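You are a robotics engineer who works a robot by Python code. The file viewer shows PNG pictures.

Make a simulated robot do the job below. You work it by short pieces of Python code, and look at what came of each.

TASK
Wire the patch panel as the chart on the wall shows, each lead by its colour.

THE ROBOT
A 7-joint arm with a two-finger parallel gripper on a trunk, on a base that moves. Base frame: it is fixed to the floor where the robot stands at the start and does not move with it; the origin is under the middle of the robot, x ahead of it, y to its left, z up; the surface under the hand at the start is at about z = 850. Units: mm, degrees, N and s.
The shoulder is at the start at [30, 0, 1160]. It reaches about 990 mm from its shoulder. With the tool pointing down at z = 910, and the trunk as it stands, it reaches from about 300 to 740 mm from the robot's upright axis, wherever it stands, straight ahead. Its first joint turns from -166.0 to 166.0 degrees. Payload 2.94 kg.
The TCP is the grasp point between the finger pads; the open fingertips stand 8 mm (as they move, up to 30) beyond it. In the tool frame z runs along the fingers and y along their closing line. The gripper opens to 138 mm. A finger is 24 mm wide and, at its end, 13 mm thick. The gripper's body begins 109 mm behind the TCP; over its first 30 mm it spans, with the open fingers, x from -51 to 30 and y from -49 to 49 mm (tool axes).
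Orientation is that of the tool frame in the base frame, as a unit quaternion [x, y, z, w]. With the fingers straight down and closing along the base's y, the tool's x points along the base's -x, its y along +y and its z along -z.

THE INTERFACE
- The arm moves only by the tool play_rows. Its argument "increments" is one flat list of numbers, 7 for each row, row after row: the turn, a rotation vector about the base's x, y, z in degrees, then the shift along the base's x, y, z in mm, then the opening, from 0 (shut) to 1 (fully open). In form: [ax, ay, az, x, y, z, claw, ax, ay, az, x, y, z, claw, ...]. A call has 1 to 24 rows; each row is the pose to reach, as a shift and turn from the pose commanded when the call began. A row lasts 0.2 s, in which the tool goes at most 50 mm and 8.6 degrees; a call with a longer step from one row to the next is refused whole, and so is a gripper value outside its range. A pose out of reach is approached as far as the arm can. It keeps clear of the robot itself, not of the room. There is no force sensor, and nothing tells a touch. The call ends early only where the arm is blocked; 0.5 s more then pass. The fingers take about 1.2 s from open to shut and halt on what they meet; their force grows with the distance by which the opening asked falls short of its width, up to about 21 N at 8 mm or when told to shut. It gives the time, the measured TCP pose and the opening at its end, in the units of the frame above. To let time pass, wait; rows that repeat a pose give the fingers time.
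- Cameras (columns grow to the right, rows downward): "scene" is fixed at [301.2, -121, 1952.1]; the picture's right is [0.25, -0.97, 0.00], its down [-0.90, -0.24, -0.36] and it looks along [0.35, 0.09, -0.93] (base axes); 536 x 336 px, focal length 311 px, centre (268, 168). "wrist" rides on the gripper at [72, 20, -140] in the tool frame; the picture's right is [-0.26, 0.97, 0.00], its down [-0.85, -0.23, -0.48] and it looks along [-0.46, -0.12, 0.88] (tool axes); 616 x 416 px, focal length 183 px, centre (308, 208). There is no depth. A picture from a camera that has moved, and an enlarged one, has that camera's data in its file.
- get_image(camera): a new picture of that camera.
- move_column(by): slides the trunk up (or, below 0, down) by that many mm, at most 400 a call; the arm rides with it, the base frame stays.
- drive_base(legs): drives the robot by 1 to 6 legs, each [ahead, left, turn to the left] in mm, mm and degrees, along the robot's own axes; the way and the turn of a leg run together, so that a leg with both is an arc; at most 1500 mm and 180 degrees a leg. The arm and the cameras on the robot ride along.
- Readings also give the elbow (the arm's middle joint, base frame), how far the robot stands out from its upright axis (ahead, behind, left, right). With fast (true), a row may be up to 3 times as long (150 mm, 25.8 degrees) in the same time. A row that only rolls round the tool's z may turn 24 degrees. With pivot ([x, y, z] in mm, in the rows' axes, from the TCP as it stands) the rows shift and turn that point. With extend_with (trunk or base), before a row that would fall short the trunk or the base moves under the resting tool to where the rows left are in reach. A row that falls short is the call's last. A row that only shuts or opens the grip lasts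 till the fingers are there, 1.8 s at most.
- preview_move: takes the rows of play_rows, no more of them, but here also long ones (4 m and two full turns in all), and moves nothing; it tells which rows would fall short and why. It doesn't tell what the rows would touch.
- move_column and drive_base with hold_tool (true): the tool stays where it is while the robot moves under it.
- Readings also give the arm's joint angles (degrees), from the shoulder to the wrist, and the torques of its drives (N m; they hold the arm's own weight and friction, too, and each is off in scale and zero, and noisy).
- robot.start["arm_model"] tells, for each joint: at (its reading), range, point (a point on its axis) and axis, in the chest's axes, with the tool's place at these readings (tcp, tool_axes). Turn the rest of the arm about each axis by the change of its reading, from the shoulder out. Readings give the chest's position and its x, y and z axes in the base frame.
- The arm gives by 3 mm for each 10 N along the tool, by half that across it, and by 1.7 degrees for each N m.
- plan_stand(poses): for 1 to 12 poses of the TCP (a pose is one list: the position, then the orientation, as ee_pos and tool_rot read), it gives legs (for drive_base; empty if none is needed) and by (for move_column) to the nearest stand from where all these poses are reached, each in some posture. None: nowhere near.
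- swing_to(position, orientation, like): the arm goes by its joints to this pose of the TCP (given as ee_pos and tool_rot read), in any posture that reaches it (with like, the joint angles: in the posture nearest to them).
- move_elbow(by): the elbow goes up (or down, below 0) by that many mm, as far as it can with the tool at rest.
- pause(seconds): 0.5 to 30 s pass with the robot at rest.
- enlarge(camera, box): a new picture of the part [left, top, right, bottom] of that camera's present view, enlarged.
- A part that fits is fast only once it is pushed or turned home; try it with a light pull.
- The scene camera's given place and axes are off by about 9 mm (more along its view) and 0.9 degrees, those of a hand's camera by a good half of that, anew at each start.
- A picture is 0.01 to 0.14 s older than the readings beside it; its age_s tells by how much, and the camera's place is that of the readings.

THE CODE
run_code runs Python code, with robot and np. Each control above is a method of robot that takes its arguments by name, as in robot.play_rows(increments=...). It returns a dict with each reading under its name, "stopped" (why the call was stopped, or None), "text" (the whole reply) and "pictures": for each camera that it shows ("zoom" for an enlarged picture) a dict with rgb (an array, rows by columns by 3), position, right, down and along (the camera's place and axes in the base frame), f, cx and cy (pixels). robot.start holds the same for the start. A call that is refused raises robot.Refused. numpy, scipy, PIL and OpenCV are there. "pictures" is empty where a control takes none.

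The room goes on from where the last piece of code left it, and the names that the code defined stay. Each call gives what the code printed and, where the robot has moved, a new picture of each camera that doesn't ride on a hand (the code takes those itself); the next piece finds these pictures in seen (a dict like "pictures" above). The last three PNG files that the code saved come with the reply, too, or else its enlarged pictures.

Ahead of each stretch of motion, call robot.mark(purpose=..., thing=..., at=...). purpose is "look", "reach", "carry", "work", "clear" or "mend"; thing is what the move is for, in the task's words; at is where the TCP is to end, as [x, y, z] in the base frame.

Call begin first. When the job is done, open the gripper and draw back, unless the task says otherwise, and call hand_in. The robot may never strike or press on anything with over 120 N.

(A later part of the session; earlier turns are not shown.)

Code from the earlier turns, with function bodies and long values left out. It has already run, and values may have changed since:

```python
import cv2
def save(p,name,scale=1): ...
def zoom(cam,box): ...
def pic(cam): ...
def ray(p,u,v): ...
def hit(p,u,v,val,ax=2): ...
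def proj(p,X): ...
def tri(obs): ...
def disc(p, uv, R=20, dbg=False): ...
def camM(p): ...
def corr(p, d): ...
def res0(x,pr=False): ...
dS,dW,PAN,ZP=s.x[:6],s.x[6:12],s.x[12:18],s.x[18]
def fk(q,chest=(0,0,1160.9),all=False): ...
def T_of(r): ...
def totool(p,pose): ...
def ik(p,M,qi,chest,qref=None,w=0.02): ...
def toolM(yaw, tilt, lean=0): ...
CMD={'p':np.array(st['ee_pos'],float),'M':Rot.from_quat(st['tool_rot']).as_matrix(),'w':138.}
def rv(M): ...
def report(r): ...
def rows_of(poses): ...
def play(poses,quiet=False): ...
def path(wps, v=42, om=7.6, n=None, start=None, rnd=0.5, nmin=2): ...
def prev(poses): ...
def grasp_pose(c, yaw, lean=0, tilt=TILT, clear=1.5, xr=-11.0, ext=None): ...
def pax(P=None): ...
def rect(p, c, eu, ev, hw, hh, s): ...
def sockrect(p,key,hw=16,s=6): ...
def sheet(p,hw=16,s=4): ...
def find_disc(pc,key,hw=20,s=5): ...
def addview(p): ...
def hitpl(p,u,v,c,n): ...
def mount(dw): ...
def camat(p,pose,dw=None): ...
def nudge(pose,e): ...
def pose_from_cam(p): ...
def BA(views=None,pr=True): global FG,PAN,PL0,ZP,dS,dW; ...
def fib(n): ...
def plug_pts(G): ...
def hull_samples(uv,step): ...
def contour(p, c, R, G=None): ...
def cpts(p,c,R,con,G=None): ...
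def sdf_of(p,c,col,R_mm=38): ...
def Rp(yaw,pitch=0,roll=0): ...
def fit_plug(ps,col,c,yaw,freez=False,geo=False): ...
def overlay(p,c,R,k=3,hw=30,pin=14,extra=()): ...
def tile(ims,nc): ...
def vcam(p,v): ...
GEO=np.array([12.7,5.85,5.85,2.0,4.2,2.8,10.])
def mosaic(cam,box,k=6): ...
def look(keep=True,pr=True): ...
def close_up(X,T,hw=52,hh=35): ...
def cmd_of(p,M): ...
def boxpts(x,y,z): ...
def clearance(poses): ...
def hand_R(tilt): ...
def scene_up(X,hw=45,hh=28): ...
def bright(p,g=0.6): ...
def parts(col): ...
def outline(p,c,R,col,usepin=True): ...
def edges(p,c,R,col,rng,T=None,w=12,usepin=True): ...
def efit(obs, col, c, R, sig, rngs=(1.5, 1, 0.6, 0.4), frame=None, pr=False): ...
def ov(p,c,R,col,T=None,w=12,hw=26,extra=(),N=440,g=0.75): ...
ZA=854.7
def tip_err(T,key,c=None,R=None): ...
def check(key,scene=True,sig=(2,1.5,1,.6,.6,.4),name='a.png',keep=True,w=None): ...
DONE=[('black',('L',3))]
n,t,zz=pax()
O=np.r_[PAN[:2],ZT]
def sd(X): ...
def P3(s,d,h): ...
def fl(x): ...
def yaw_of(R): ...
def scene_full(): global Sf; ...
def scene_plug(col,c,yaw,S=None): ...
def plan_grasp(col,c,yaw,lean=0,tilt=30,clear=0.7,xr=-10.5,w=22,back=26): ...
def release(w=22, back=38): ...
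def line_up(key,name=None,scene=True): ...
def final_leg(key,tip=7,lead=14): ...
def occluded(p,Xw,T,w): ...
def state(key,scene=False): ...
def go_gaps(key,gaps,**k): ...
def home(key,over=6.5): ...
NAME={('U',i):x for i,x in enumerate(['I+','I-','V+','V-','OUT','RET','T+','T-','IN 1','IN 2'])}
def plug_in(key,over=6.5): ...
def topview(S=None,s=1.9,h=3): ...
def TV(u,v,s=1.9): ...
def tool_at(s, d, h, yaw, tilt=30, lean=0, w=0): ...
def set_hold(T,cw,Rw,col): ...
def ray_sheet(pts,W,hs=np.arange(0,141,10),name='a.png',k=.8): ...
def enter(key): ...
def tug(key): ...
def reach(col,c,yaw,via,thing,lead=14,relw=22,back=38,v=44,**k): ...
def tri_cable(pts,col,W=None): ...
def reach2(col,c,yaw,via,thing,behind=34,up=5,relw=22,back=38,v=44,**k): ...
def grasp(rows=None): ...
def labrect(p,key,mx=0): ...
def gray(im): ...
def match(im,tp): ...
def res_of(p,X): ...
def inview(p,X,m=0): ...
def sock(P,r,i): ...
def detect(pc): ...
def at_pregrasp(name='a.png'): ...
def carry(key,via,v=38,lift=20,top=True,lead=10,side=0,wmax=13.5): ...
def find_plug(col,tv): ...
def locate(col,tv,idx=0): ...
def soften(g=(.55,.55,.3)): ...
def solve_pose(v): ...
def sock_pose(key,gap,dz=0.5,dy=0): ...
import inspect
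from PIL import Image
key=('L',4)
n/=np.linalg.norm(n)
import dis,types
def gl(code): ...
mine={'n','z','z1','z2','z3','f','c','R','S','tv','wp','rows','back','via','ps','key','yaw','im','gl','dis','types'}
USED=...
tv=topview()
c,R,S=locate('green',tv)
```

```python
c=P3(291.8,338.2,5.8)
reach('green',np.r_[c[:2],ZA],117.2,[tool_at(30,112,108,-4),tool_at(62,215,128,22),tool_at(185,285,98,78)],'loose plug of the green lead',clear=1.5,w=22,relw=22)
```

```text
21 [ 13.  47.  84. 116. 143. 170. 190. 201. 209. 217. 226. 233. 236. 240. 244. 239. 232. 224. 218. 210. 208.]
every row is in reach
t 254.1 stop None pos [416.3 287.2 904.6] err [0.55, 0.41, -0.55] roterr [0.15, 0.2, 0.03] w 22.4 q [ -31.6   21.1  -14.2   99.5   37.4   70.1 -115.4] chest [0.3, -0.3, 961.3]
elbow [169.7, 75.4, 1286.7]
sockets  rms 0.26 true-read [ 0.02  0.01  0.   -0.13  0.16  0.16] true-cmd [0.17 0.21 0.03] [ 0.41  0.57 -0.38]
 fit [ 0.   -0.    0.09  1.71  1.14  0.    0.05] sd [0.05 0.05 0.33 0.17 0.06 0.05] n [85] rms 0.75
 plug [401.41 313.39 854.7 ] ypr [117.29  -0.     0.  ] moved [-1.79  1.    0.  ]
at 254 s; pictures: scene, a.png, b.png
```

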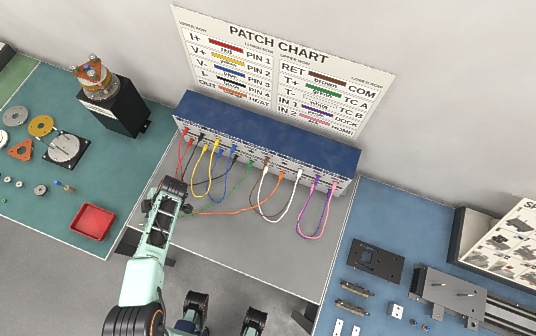

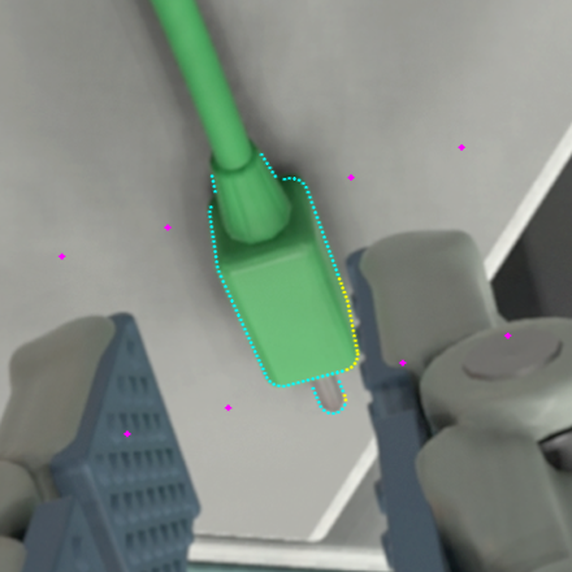

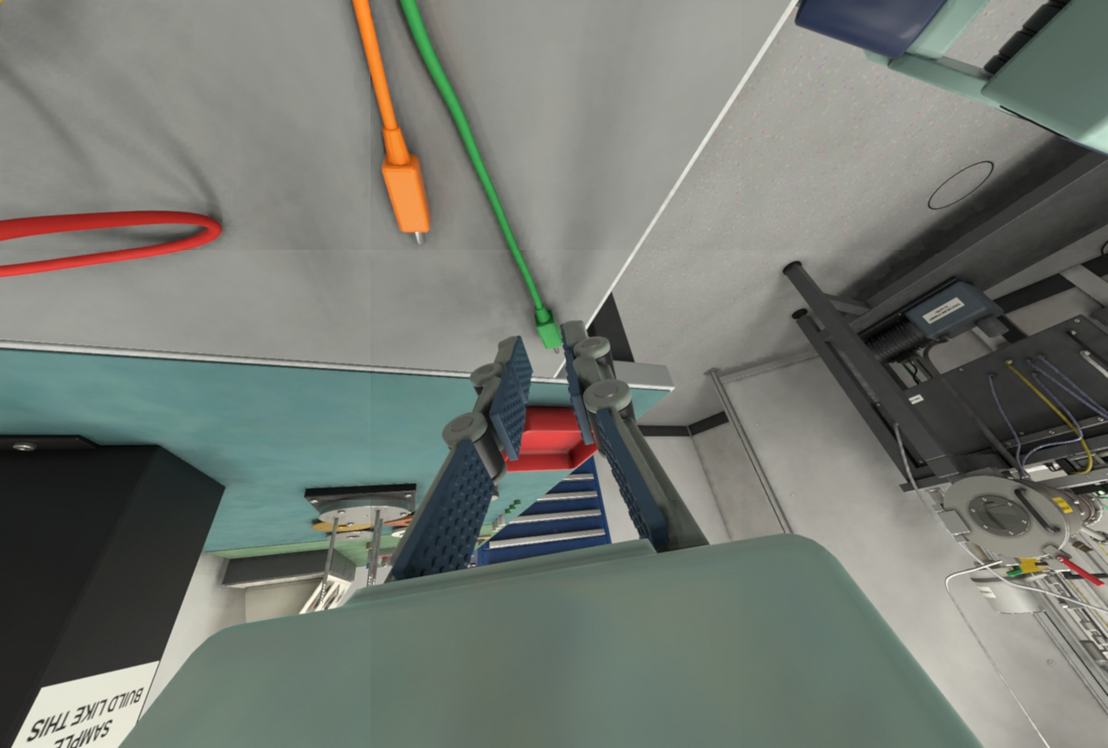

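```python
soften(); im=grasp()
key=('U',6); print(NAME[key])
carry(key,[tool_at(250,318,62,106),tool_at(110,280,130,72),tool_at(-30,218,165,34),tool_at(-85,150,168,8),tool_at(-90,75,143,-4)],lift=16)
```

```text
t 255.8 stop None pos [406.6 299.6 882.6] err [-1.37, 0.22, -0.07] roterr [-0.08, -0.04, -0.03] w 12.0 q [ -32.8   21.9  -13.   102.2   38.2   65.7 -115.7] chest [0.4, -0.3, 961.3]
sockets  rms 0.70 true-read [ 0.03 -0.01  0.03 -0.11  0.35 -0.53] true-cmd [-0.06 -0.05 -0.  ] [-1.48  0.57 -0.6 ]
 fit [-0.91 -0.1   0.12  0.5  -0.39  0.08  0.09] sd [1.2  0.39 0.45 0.33 0.12 0.19] n [50] rms 0.76
 in hand [ 0.68 -0.39 31.03] tip corner height 1.2 w 12.0
T+
20 [216. 226. 230. 237. 243. 248. 246. 243. 231. 219. 207. 193. 176. 157. 137. 109.  74.  46.  33.  23.]
every row is in reach
t 260.3 stop None pos [ 650.3  -98.2 1010.3] err [-0.53, -0.09, -1.44] roterr [-0.13, 0.13, 0.01] w 12.5 q [-13.1  20.6 -30.4  84.1  18.   49.4 -15.3] chest [0.3, -0.3, 960.6]
elbow [186.0, 13.7, 1286.2]
sockets U4 tU2 tU3 tU4 tU5 tU8 tU9 tL1 tL3 tL4 tL7 rms 0.54 true-read [0.06 0.   0.1  0.66 0.46 0.76] true-cmd [-0.08  0.13  0.1 ] [ 0.14  0.37 -0.68]
 fit [ 0.07 -0.47 -0.01 -0.08 -0.14 -0.01  0.03] sd [1.17 0.94 0.46 0.27 0.12 0.2 ] n [56] rms 0.88
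  tip: in -7.28 left -0.35 up 0.19 | face gap 21.28 | yaw 0.11 pitch(down) -0.34 roll -0.8
  tau6 -0.91
at 260 s; pictures: scene, a.png, b.png, c.png
```

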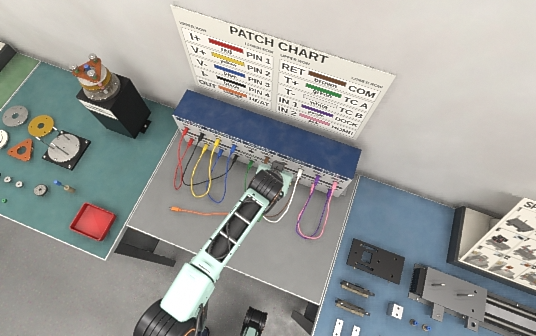

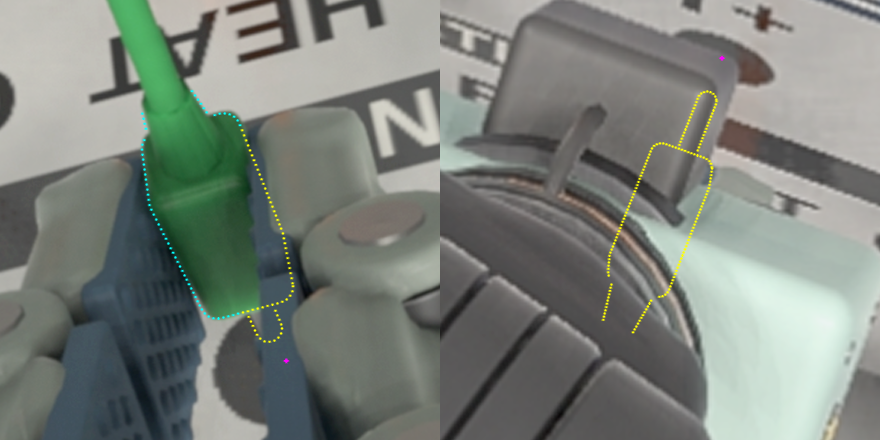

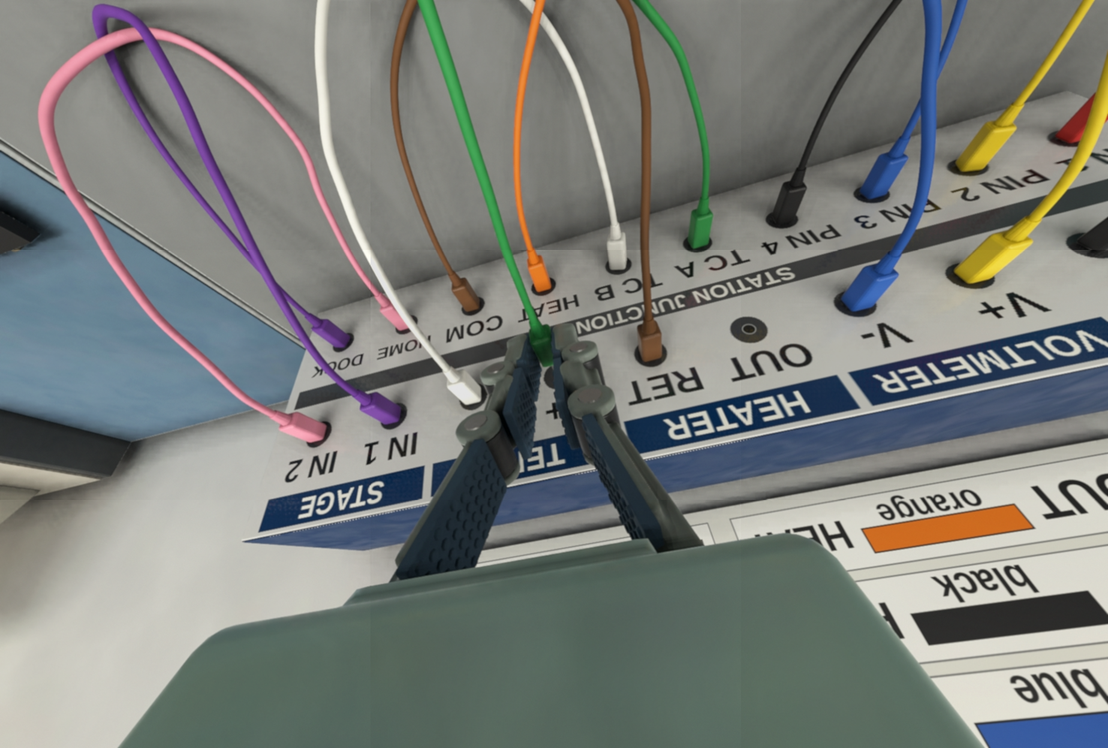

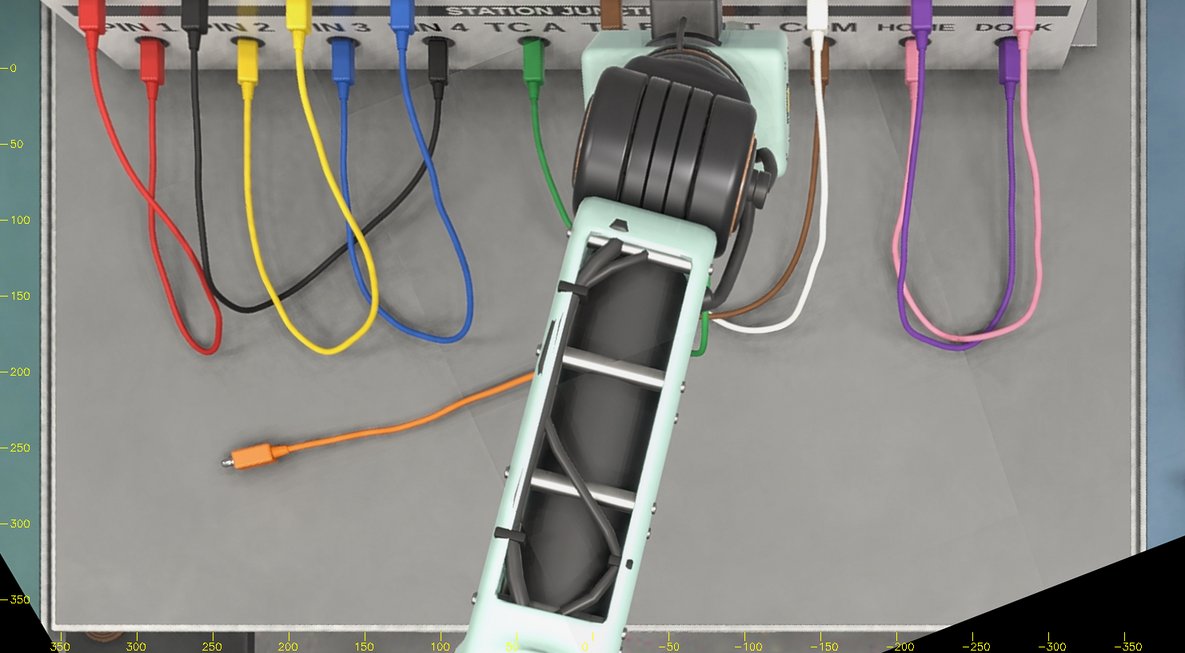

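```python
plug_in(key)
tv=topview()
c,R,S=locate('orange',tv)
print(c,sd(c),yaw_of(R)); print(np.round(R,2))
Image.fromarray(tv).resize((int(tv.shape[1]*.8),int(tv.shape[0]*.8))).save('c.png')
```

```text
tip: in -7.28 left -0.35 up 0.19 | face gap 21.28 | yaw 0.11 pitch(down) -0.34 roll -0.8
  tip: in -1.62 left 0.06 up 0.33 | face gap 15.62 | yaw 0.14 pitch(down) -0.34 roll -0.8
  tip: in 4.07 left -0.24 up 0.29 | face gap 9.93 | yaw -0.40 pitch(down) -0.42 roll -0.4
  lag 0.5 push 2.2 N slip [0.29 0.01 0.07] w 12.5
  tip: in 14.19 left -0.20 up 0.17 | face gap -0.19 | yaw -0.36 pitch(down) 0.32 roll -0.5
  lag 5.9 push 14.2 N slip [0.21 0.03 0.06] w 11.9
  tip: in 14.22 left -0.20 up 0.28 | face gap -0.23 | yaw -0.50 pitch(down) -0.77 roll -0.6
  lag -2.7 push -3.7 N slip [0.22 0.03 0.06] w 11.9
HOLDS
[(array([222., 255.,   6.]), 96)]
 roll0 0 score 0.74 [221.84 256.16   5.79] [96.79  0.32  1.47]
 roll0 22 score 0.46 [221.44 255.7    7.59] [94.92  0.14 -9.17]
 roll0 45 score 0.40 [221.29 255.77   8.26] [94.69  0.57 76.6 ]
 roll0 -22 score 0.49 [221.44 255.65   7.59] [ 94.87   0.44 -11.54]
[477.41 234.17 854.69] [221.84 256.16   5.79] 96.79409922814247
[[-0.12 -0.99  0.02]
 [ 0.99 -0.12  0.01]
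 [-0.01  0.03  1.  ]]
at 263 s; pictures: scene, a.png, b.png, c.png
```

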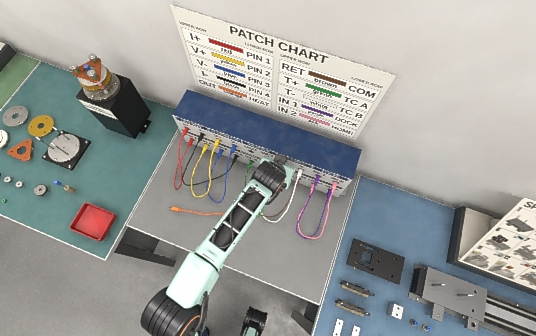

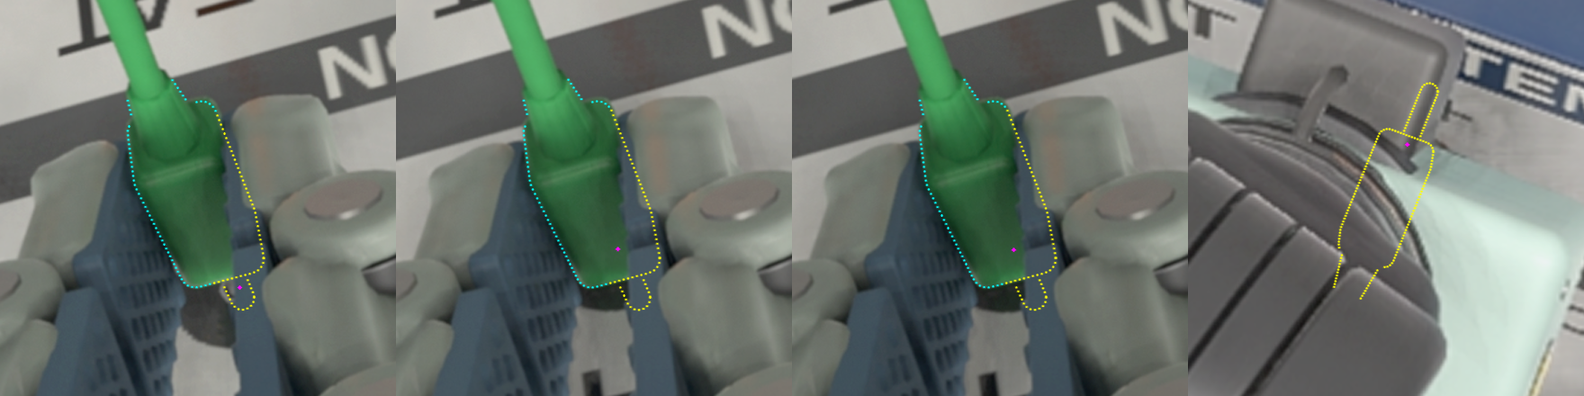

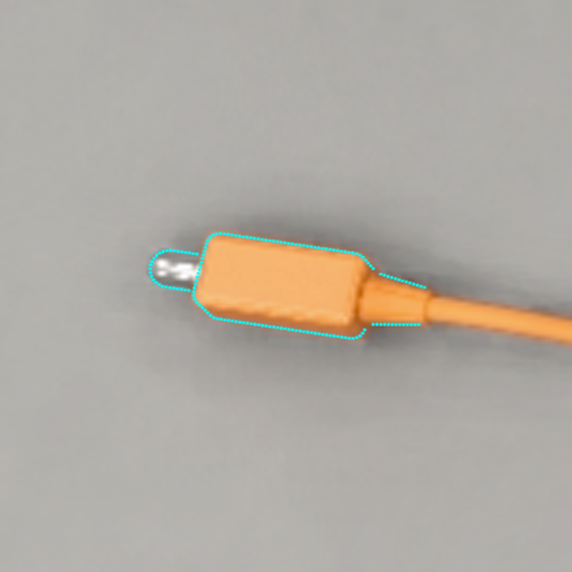

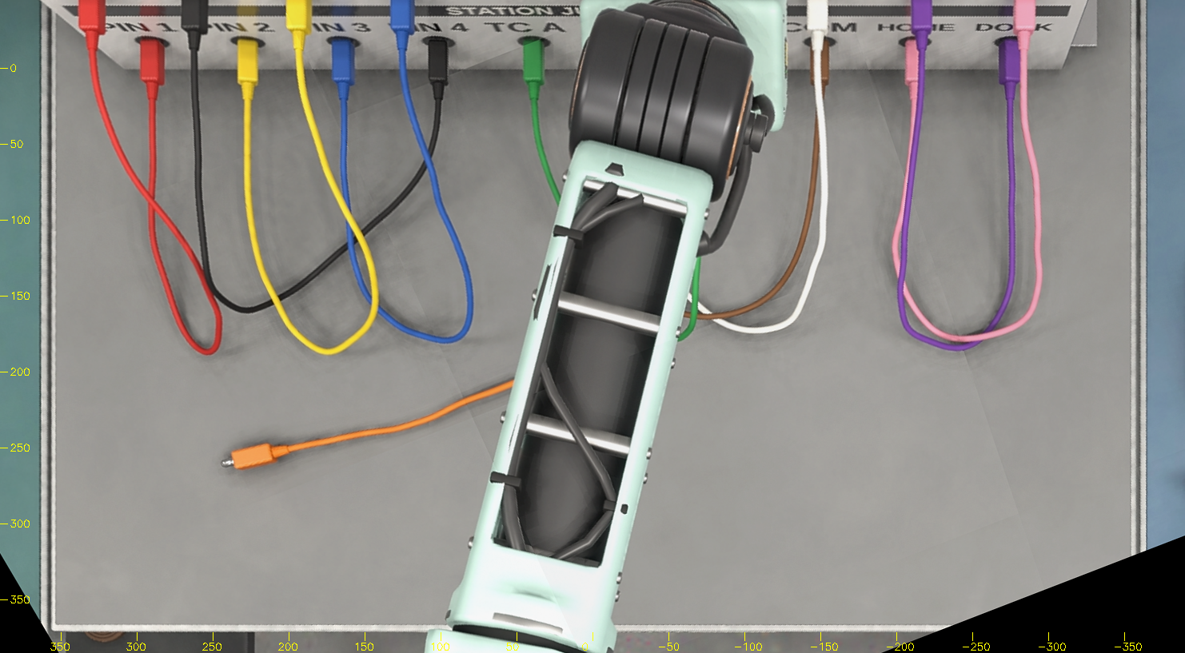

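```python
reach('orange',np.r_[c[:2],ZA],yaw_of(R),[tool_at(-84,135,182,4),tool_at(15,238,150,48),tool_at(150,262,88,86)],'loose plug of the orange lead',clear=1.5,w=22,relw=22)
```

```text
18 [ 13.  47.  85. 115. 135. 150. 165. 180. 196. 209. 216. 221. 218. 216. 209. 193. 178. 177.]
every row is in reach
t 268.2 stop None pos [482.  206.1 904.4] err [1.56, 0.44, -0.75] roterr [-0.13, -0.06, -0.35] w 21.9 q [ -24.5   20.4  -19.4  100.8   40.5   66.3 -109.2] chest [1.3, 0.7, 960.6]
elbow [176.3, 52.4, 1285.3]
sockets tL0 rms 0.57 true-read [ 0.01  0.02  0.1  -0.66  0.7   0.17] true-cmd [-0.13 -0.04 -0.25] [ 0.91  1.14 -0.57]
 fit [ 0.   -0.    0.31 -0.38 -0.29  0.    0.11] sd [0.05 0.05 0.31 0.15 0.05 0.05] n [94] rms 0.58
 plug [477.75 233.82 854.7 ] ypr [97.1 -0.   0. ] moved [ 0.34 -0.34  0.  ]
at 268 s; pictures: scene, a.png, b.png
```

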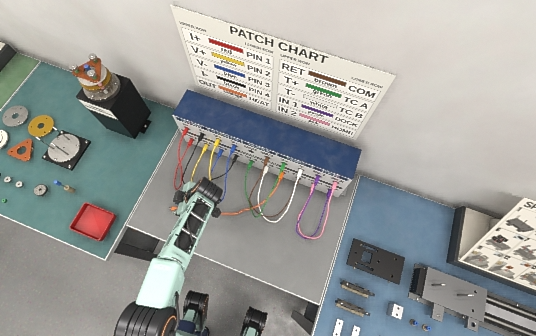

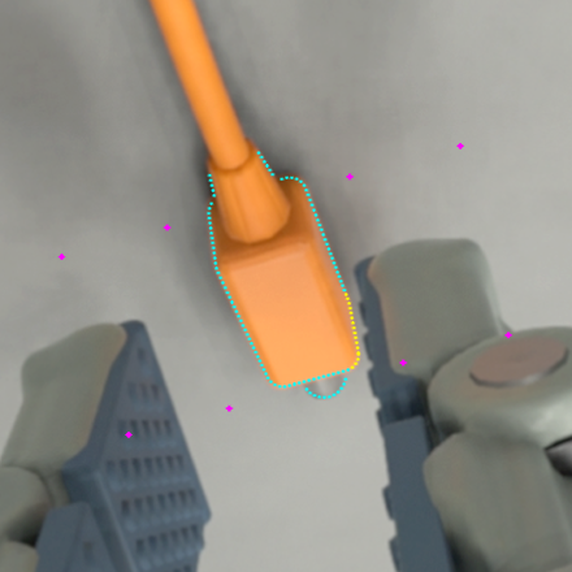

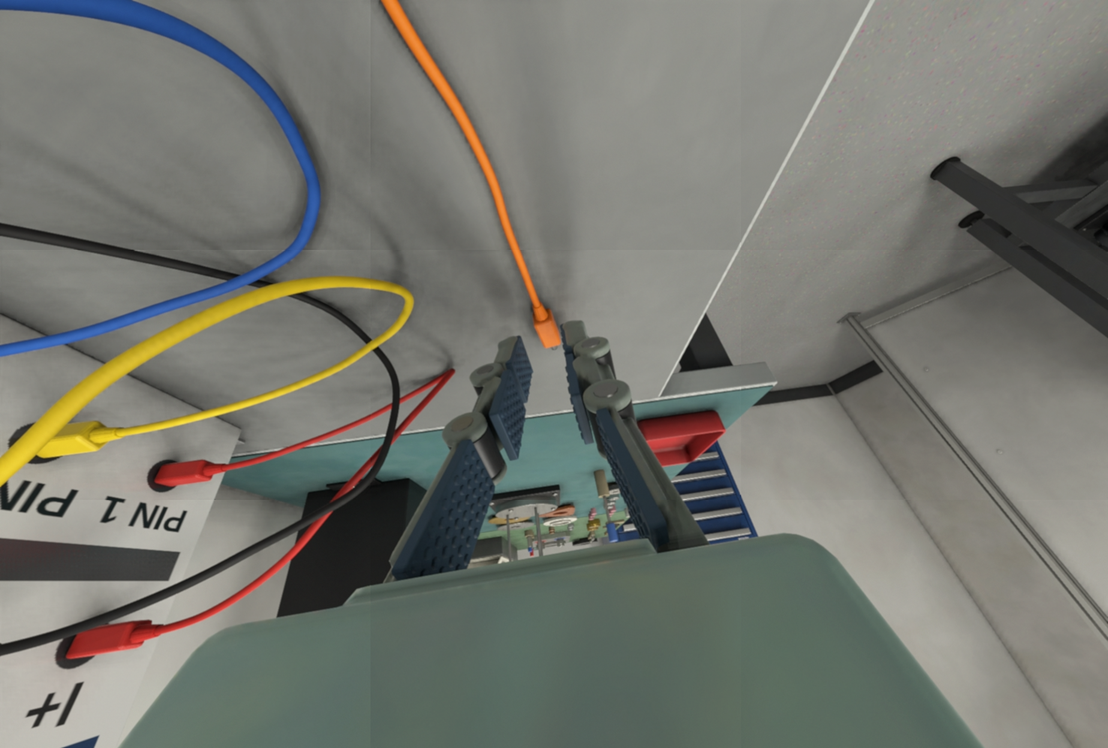

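```python
zz_=robot.enlarge(camera='scene',box=[215,150,315,235])['pictures']['zoom']['rgb']
Image.fromarray(cv2.resize(zz_,None,fx=2,fy=2,interpolation=cv2.INTER_CUBIC)).save('a.png')
print(GEO.get('orange') if isinstance(GEO,dict) else GEO)
```

```text
[12.7   5.85  5.85  2.    4.2   2.8  10.  ]
at 268 s; pictures: a.png
```

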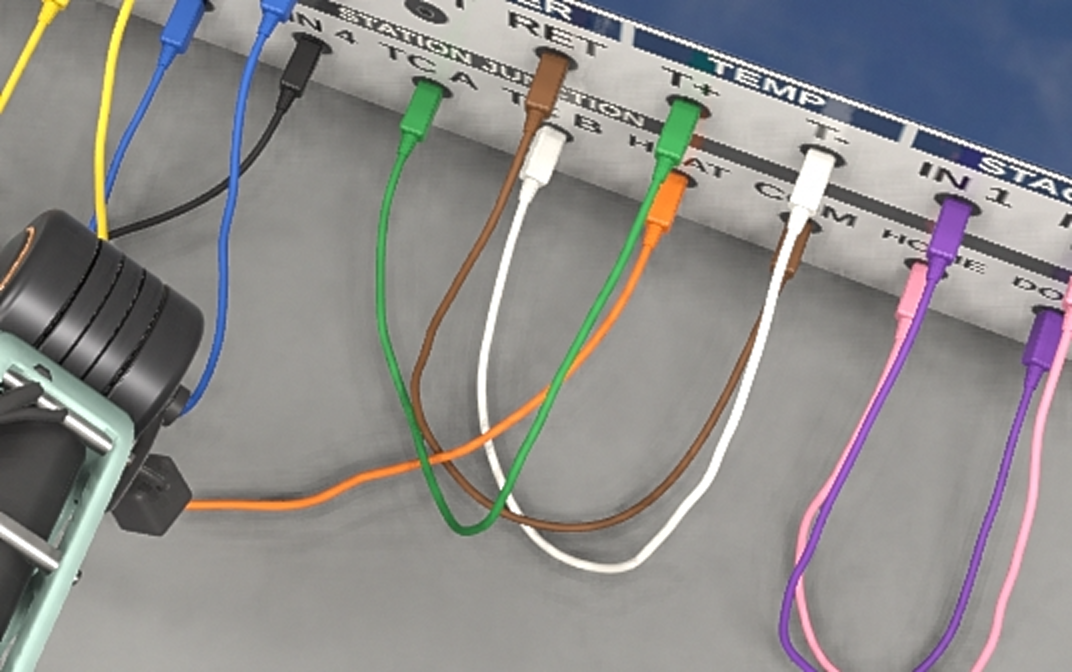

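```python
soften(); im=grasp()
key=('U',4); print(NAME[key])
carry(key,[tool_at(190,270,62,86),tool_at(100,258,130,50),tool_at(38,160,166,10),tool_at(30,75,143,-4)],lift=16)
```

```text
t 270.0 stop None pos [481.2 219.1 882.1] err [2.22, 1.16, -0.63] roterr [-0.07, 0.02, -0.03] w 12.1 q [ -24.5   22.5  -17.9  101.9   42.1   63.8 -111.2] chest [1.3, 0.6, 960.6]
sockets tL0 rms 0.66 true-read [ 0.09  0.03  0.01 -0.38 -0.47 -0.28] true-cmd [ 0.02  0.05 -0.02] [ 1.84  0.7  -0.91]
 fit [-0.69 -0.05  0.4   0.13 -0.18  0.03  0.04] sd [1.11 0.39 0.42 0.32 0.12 0.19] n [55] rms 0.68
 in hand [ 0.13 -0.18 31.25] tip corner height 1.0 w 12.1
OUT
18 [182. 204. 220. 223. 227. 233. 234. 223. 207. 189. 173. 156. 133. 103.  69.  42.  29.  19.]
every row is in reach
t 274.1 stop None pos [ 669.    19.7 1010.5] err [1.38, -1.01, -1.03] roterr [-0.2, -0.07, -0.12] w 12.1 q [-20.8  21.1 -22.6  82.5   5.2  48.    5.5] chest [1.3, 0.6, 961.0]
elbow [182.9, 41.6, 1282.9]
sockets tU1 tU2 tU3 tU6 tU7 tU8 tU9 tL0 tL1 tL2 tL3 tL4 tL5 tL8 rms 0.72 true-read [ 0.04  0.08  0.12 -1.17  1.73 -0.89] true-cmd [-0.16  0.01  0.  ] [ 0.21  0.72 -1.92]
 fit [-0.42 -0.58 -0.29  0.03 -0.19  0.04 -0.  ] sd [1.09 0.97 0.49 0.28 0.13 0.2 ] n [58] rms 0.96
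  tip: in -7.07 left -0.27 up -0.89 | face gap 16.07 | yaw -0.27 pitch(down) -0.60 roll -1.3
  tau6 -1.0
at 274 s; pictures: scene, a.png, b.png, c.png
```

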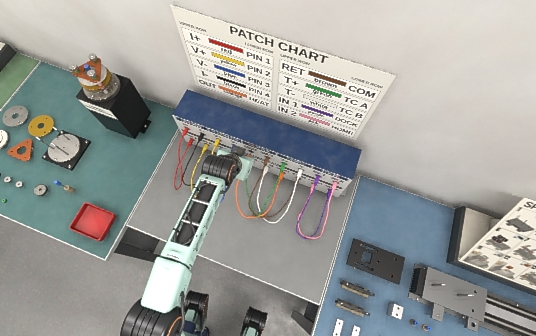

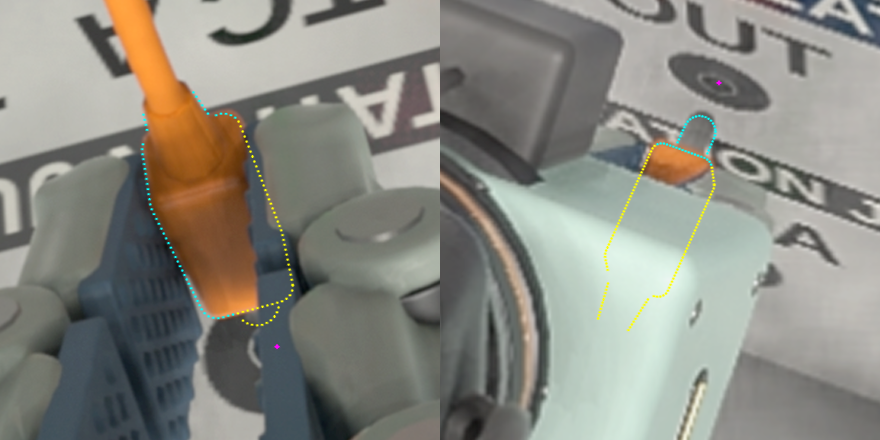

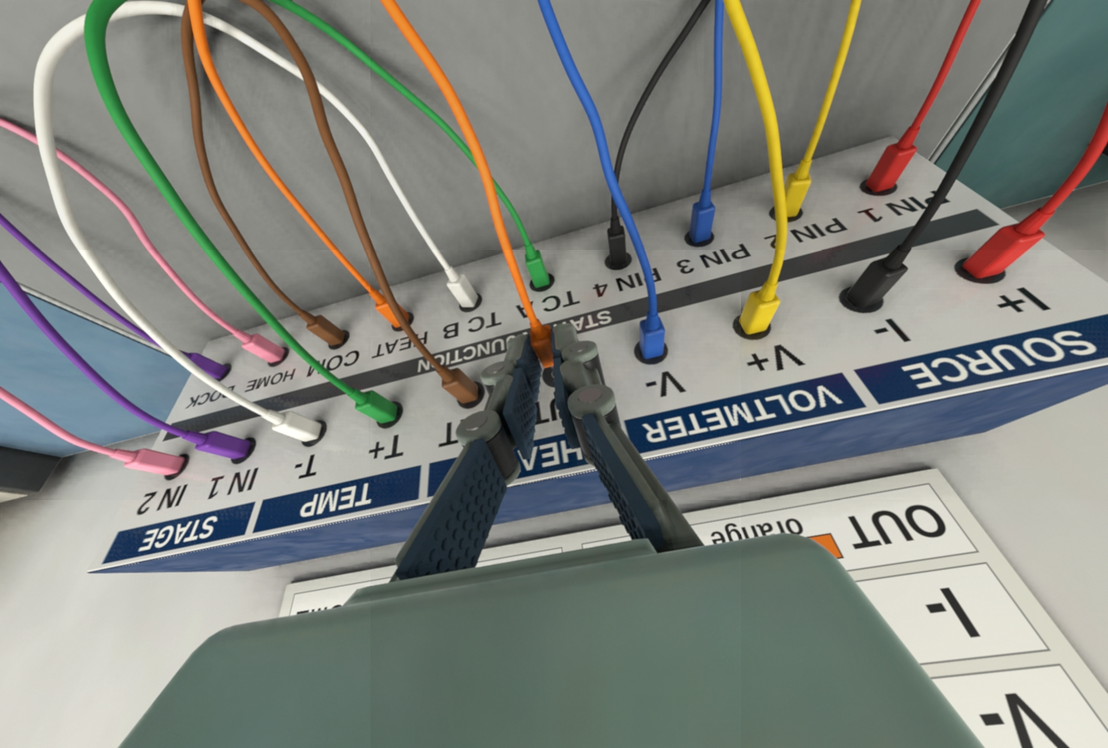

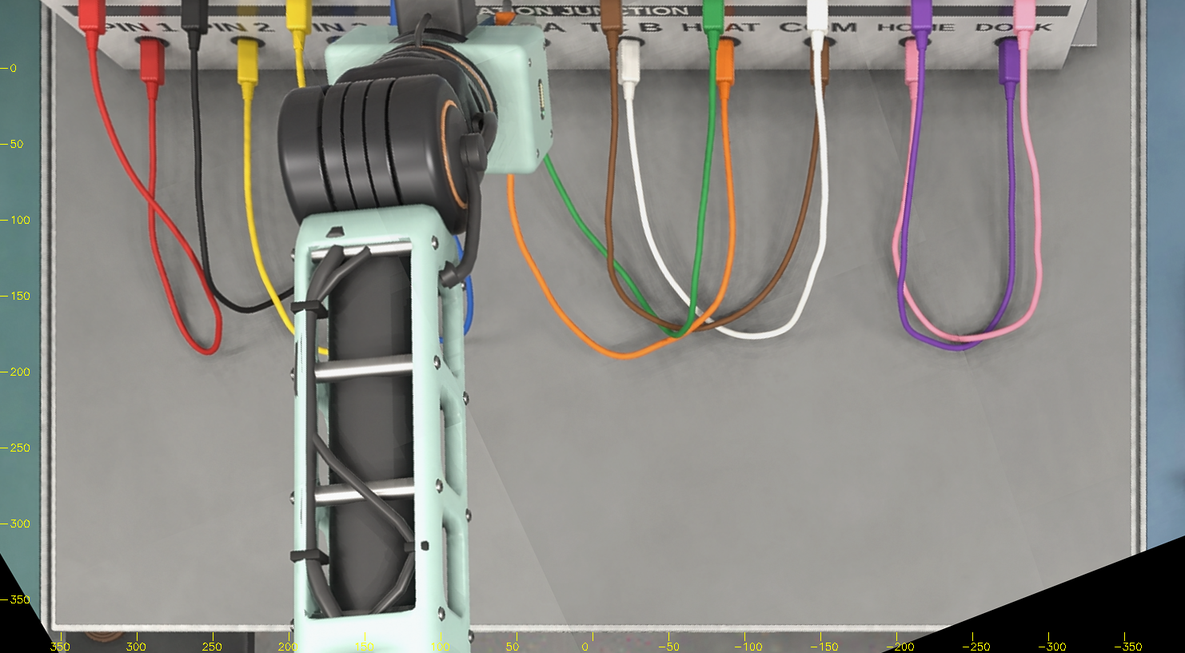

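```python
plug_in(key)
print(len(DONE))
```

```text
tip: in -7.07 left -0.27 up -0.89 | face gap 16.07 | yaw -0.27 pitch(down) -0.60 roll -1.3
  tip: in -2.24 left -0.15 up -0.54 | face gap 11.24 | yaw -0.24 pitch(down) 0.12 roll -1.0
  tip: in 1.99 left -0.15 up 0.99 | face gap 7.01 | yaw 0.31 pitch(down) 0.26 roll -1.2
  lag 2.2 push 5.6 N slip [-0.02  0.05  0.01] w 12.1
  tip: in 8.12 left -0.04 up 0.80 | face gap 0.88 | yaw 0.27 pitch(down) 0.88 roll -1.2
  lag 6.8 push 15.4 N slip [0.03 0.05 0.01] w 12.1
  tip: in 8.10 left -0.02 up 0.89 | face gap 0.90 | yaw 0.23 pitch(down) -0.12 roll -1.1
  lag -1.8 push -0.6 N slip [0.   0.04 0.01] w 12.1
HOLDS
20
at 277 s; pictures: scene, a.png
```

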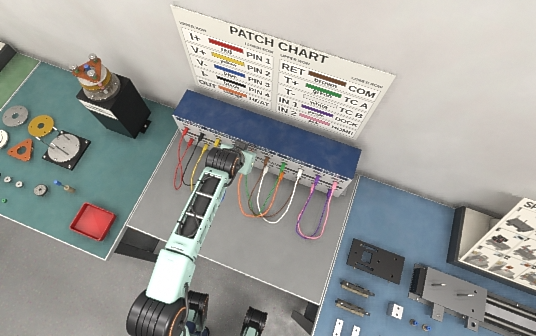

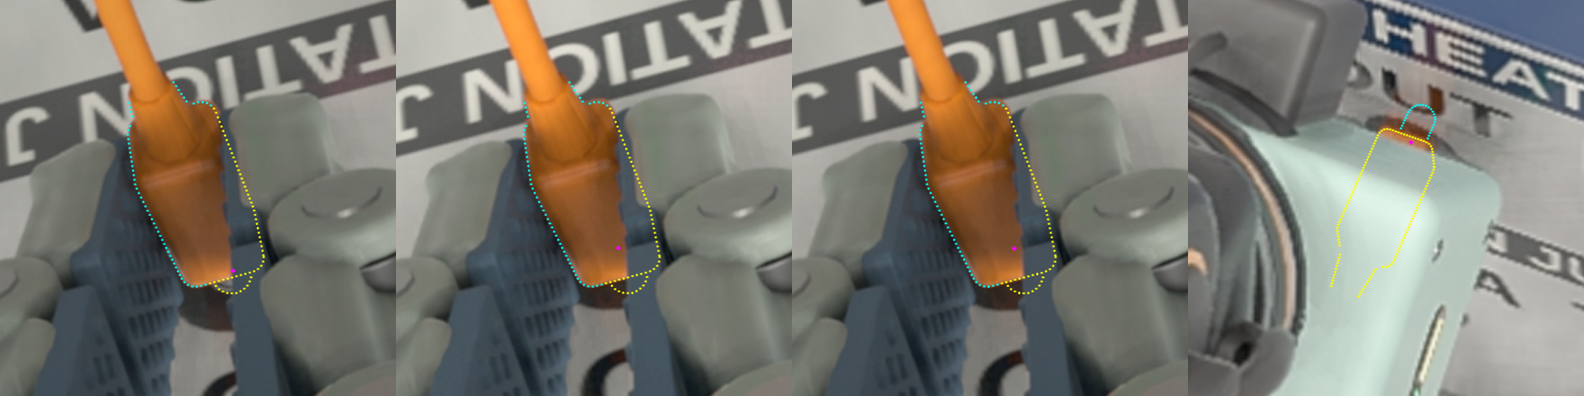

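```python
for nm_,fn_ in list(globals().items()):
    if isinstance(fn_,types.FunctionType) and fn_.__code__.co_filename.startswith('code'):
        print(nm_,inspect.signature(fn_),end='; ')
S_=scene_up(P3(30,10,135)); print(); print(type(S_), {k_:(getattr(v_,'shape',v_)) for k_,v_ in S_.items()} if isinstance(S_,dict) else dir(S_))
print(type(PAN),PAN if not isinstance(PAN,dict) else list(PAN.items())[:4])
```

```text
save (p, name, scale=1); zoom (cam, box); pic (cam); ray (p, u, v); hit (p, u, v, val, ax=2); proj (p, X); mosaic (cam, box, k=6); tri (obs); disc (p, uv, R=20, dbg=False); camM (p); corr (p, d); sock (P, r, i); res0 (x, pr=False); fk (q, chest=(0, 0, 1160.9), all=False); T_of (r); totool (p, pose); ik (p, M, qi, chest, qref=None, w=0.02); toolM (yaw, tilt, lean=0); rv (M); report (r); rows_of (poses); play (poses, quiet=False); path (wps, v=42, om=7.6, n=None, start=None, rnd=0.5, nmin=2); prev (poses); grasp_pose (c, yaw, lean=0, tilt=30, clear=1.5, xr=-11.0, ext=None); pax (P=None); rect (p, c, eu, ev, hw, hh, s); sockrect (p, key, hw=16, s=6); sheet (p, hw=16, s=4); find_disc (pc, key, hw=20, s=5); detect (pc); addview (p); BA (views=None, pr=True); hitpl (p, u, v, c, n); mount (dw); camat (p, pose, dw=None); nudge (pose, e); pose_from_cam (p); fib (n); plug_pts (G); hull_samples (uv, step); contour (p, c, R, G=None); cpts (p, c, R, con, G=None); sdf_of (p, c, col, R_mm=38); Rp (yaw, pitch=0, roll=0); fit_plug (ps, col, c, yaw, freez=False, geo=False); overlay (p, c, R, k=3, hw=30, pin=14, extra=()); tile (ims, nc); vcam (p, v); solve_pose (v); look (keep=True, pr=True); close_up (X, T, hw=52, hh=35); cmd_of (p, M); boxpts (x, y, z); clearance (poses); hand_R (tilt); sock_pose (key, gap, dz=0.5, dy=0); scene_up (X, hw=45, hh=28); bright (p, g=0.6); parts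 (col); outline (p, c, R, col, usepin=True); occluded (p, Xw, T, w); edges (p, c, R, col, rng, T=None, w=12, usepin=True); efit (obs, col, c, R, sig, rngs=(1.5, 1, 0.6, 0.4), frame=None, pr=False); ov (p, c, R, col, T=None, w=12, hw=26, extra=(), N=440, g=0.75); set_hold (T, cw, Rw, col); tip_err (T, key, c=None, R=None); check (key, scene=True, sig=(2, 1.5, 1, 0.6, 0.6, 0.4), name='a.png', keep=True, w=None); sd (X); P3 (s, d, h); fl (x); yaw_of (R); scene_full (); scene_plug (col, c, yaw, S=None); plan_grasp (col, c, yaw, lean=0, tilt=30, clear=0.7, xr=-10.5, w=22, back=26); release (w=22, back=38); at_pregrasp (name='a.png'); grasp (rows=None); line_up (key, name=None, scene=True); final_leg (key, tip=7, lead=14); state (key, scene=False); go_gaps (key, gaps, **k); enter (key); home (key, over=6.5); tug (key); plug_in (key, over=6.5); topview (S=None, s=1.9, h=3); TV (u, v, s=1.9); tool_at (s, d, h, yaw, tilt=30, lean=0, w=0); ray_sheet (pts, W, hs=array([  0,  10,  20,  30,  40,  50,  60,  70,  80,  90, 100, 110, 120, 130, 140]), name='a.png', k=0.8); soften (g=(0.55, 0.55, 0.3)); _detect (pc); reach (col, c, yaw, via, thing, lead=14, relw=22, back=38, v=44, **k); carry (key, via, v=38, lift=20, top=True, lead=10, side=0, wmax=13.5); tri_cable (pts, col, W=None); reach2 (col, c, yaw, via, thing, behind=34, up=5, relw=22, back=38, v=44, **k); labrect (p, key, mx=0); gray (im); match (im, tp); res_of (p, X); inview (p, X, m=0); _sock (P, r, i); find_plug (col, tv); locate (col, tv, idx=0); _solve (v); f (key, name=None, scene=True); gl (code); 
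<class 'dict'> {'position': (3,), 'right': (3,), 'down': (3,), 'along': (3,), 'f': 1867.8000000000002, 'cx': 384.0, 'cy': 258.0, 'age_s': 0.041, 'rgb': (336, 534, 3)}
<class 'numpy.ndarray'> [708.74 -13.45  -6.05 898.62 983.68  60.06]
at 277 s; pictures: 2868_zoom.png
```

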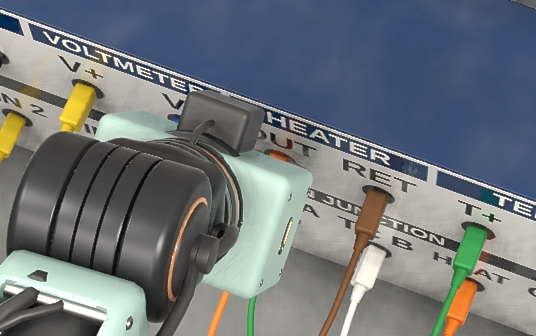

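```python
def seat_tile(key,k=9,hw=14,d0=-14,d1=40,S=None):
    X=sock(PAN,*key) if False else None
    s0=(4.5-key[1])*60.06; h0=(PAN[4] if key[0]=='U' else PAN[3])-O[2]
    S=scene_up(P3(s0,15,h0))
    ss=s0+hw-np.arange(int(2*hw*k))/k; dd=d0+np.arange(int((d1-d0)*k))/k
    SS,DD=np.meshgrid(ss,dd)
    Xw=O+SS[...,None]*t-DD[...,None]*n+zz*(h0+5.85)
    V=Xw-S['position']; zc=V@S['along']
    u=S['cx']+S['f']*(V@S['right'])/zc; v=S['cy']+S['f']*(V@S['down'])/zc
    uv=np.array([proj(S,Xw[0,0])]).ravel()
    du,dv=uv[0]-u[0,0],uv[1]-v[0,0]
    im_=cv2.remap(S['rgb'],(u+du-.5).astype(np.float32),(v+dv-.5).astype(np.float32),cv2.INTER_CUBIC)
    for d_ in (0,25.4):
        y=int(round((d_-d0)*k)); cv2.line(im_,(0,y),(40,y),(0,255,255),1); cv2.line(im_,(im_.shape[1]-40,y),(im_.shape[1],y),(0,255,255),1)
    cv2.putText(im_,'%s%d'%key,(3,im_.shape[0]-6),0,.6,(255,255,0),2)
    return im_
Image.fromarray(np.hstack([seat_tile(k_) for k_ in [('U',2),('U',4),('U',5),('U',6),('U',7),('L',6)]])).save('a.png')
```

```text
at 277 s; pictures: a.png
```

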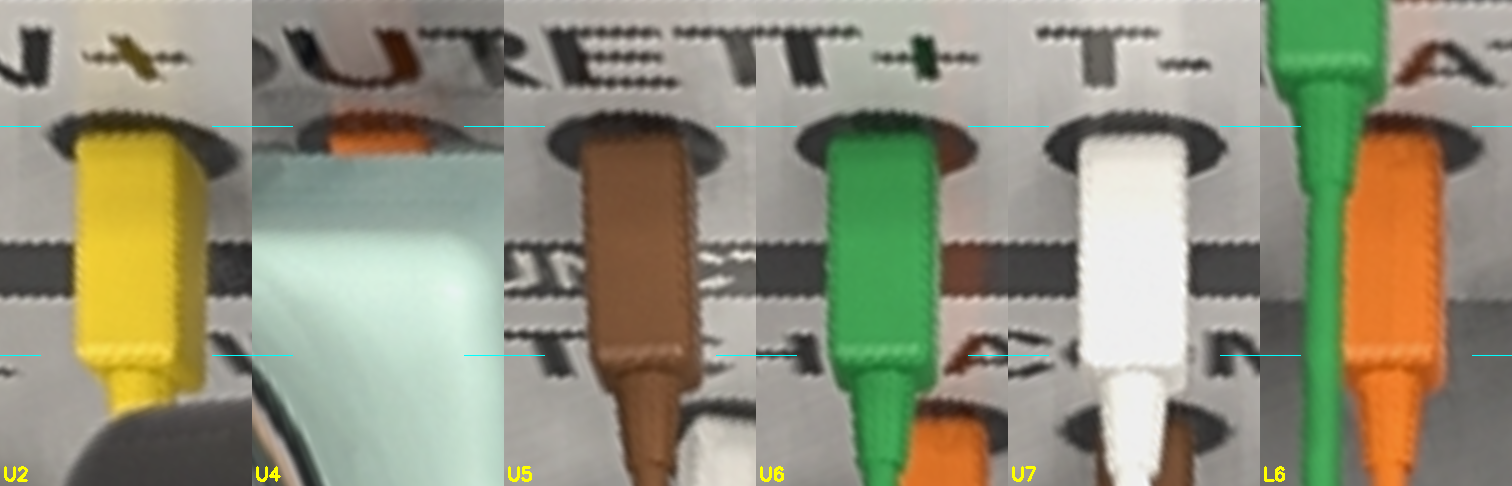

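```python
rows,back=release(22,38)
print(rows); print(CMD)
end_=tool_at(30,290,235,-6,w=138)
ps=list(rows)+path([back,tool_at(30,135,192,-6,w=40),end_],v=44,start=rows[-1])
for p_ in ps: print(np.round(p_[0],1),np.round(p_[2],1),np.round(sd(p_[0]+p_[1]@np.array([.9,0,29.])),0))
print(clearance(ps)); prev(ps); print(np.round(np.array(rows_of(ps)).reshape(-1,7),2))
```

```text
[(array([ 683.39,   19.14, 1012.81]), array([[-0.86,  0.1 ,  0.49],
       [ 0.09,  1.  , -0.05],
       [-0.49, -0.  , -0.87]]), 22)]
{'p': array([ 681.4 ,   19.35, 1012.81]), 'M': array([[-0.86,  0.1 ,  0.49],
       [ 0.09,  1.  , -0.05],
       [-0.49, -0.  , -0.87]]), 'w': 0}
[ 683.4   19.1 1012.8] 22 [ 30.  15. 138.]
[ 673.6   20.1 1029.9] 22.0 [ 30.  25. 155.]
[ 642.1   23.5 1047.5] 25.7 [ 30.  57. 173.]
[ 605.5   27.5 1058. ] 32.6 [ 30.  93. 183.]
[ 567.2   31.7 1066.6] 39.5 [ 30. 132. 192.]
[ 529.1   35.8 1076.3] 62.2 [ 30. 170. 202.]
[ 491.3   39.8 1086.8] 86.3 [ 30. 208. 212.]
[ 453.4   43.8 1097.3] 110.3 [ 30. 246. 223.]
[ 423.1   47.  1105.8] 129.6 [ 30. 277. 231.]
[ 409.9   48.4 1109.5] 138.0 [ 30. 290. 235.]
[  3.  13.  45.  82. 120. 158. 197. 236. 267. 281.]
every row is in reach
[[   0.      0.      0.      1.99   -0.21    0.      0.16]
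 [  -0.     -0.     -0.     -7.81    0.77   17.06    0.16]
 [  -0.01   -0.09   -0.07  -39.3     4.16   34.65    0.19]
 [  -0.01   -0.22   -0.17  -75.89    8.15   45.16    0.24]
 [  -0.02   -0.32   -0.25 -114.2    12.32   53.77    0.29]
 [  -0.02   -0.37   -0.29 -152.26   16.4    63.44    0.45]
 [  -0.02   -0.37   -0.29 -190.13   20.42   73.95    0.62]
 [  -0.02   -0.37   -0.29 -227.98   24.43   84.51    0.8 ]
 [  -0.02   -0.37   -0.29 -258.27   27.64   92.96    0.94]
 [  -0.02   -0.37   -0.29 -271.52   29.05   96.65    1.  ]]
at 277 s; pictures: scene
```

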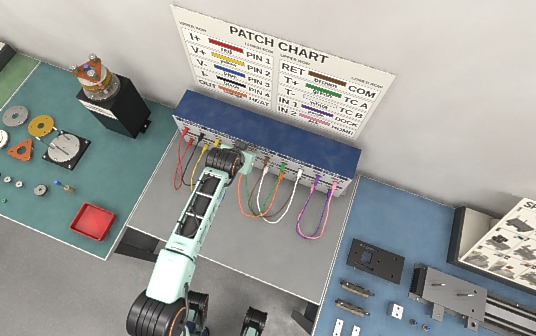

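```python
robot.mark(purpose='clear',thing='orange lead and the patch panel',at=[float(x_) for x_ in end_[0]])
r_=play([(CMD['p'].copy(),CMD['M'].copy(),22)]+ps[1:])
Z_=robot.enlarge(camera='scene',box=[150,0,420,255])['pictures']['zoom']['rgb']
Sf_=scene_full()
tv=topview(Sf_)
Image.fromarray(tv).resize((int(tv.shape[1]*.8),int(tv.shape[0]*.8))).save('c.png')
tl=[[seat_tile((r0,i_),k=5) for i_ in range(10)] for r0 in 'UL']
Image.fromarray(np.vstack([np.hstack(x_) for x_ in tl])).save('a.png')
Image.fromarray(Sf_['rgb'][:int(245*Sf_['rgb'].shape[0]/336),int(150*Sf_['rgb'].shape[1]/536):int(420*Sf_['rgb'].shape[1]/536)]).save('b.png'); print(Sf_['rgb'].shape)
```

```text
t 279.9 stop None pos [ 409.5   48.9 1110.5] err [-0.38, 0.5, 1.04] roterr [-0.23, -0.07, -0.24] w 138.1 q [-30.4 -21.4 -10.5 110.4 -18.4  64.2  29.9] chest [-0.7, 0.1, 960.1]
(1110, 1470, 3)
at 280 s; pictures: scene, c.png, a.png, b.png
```

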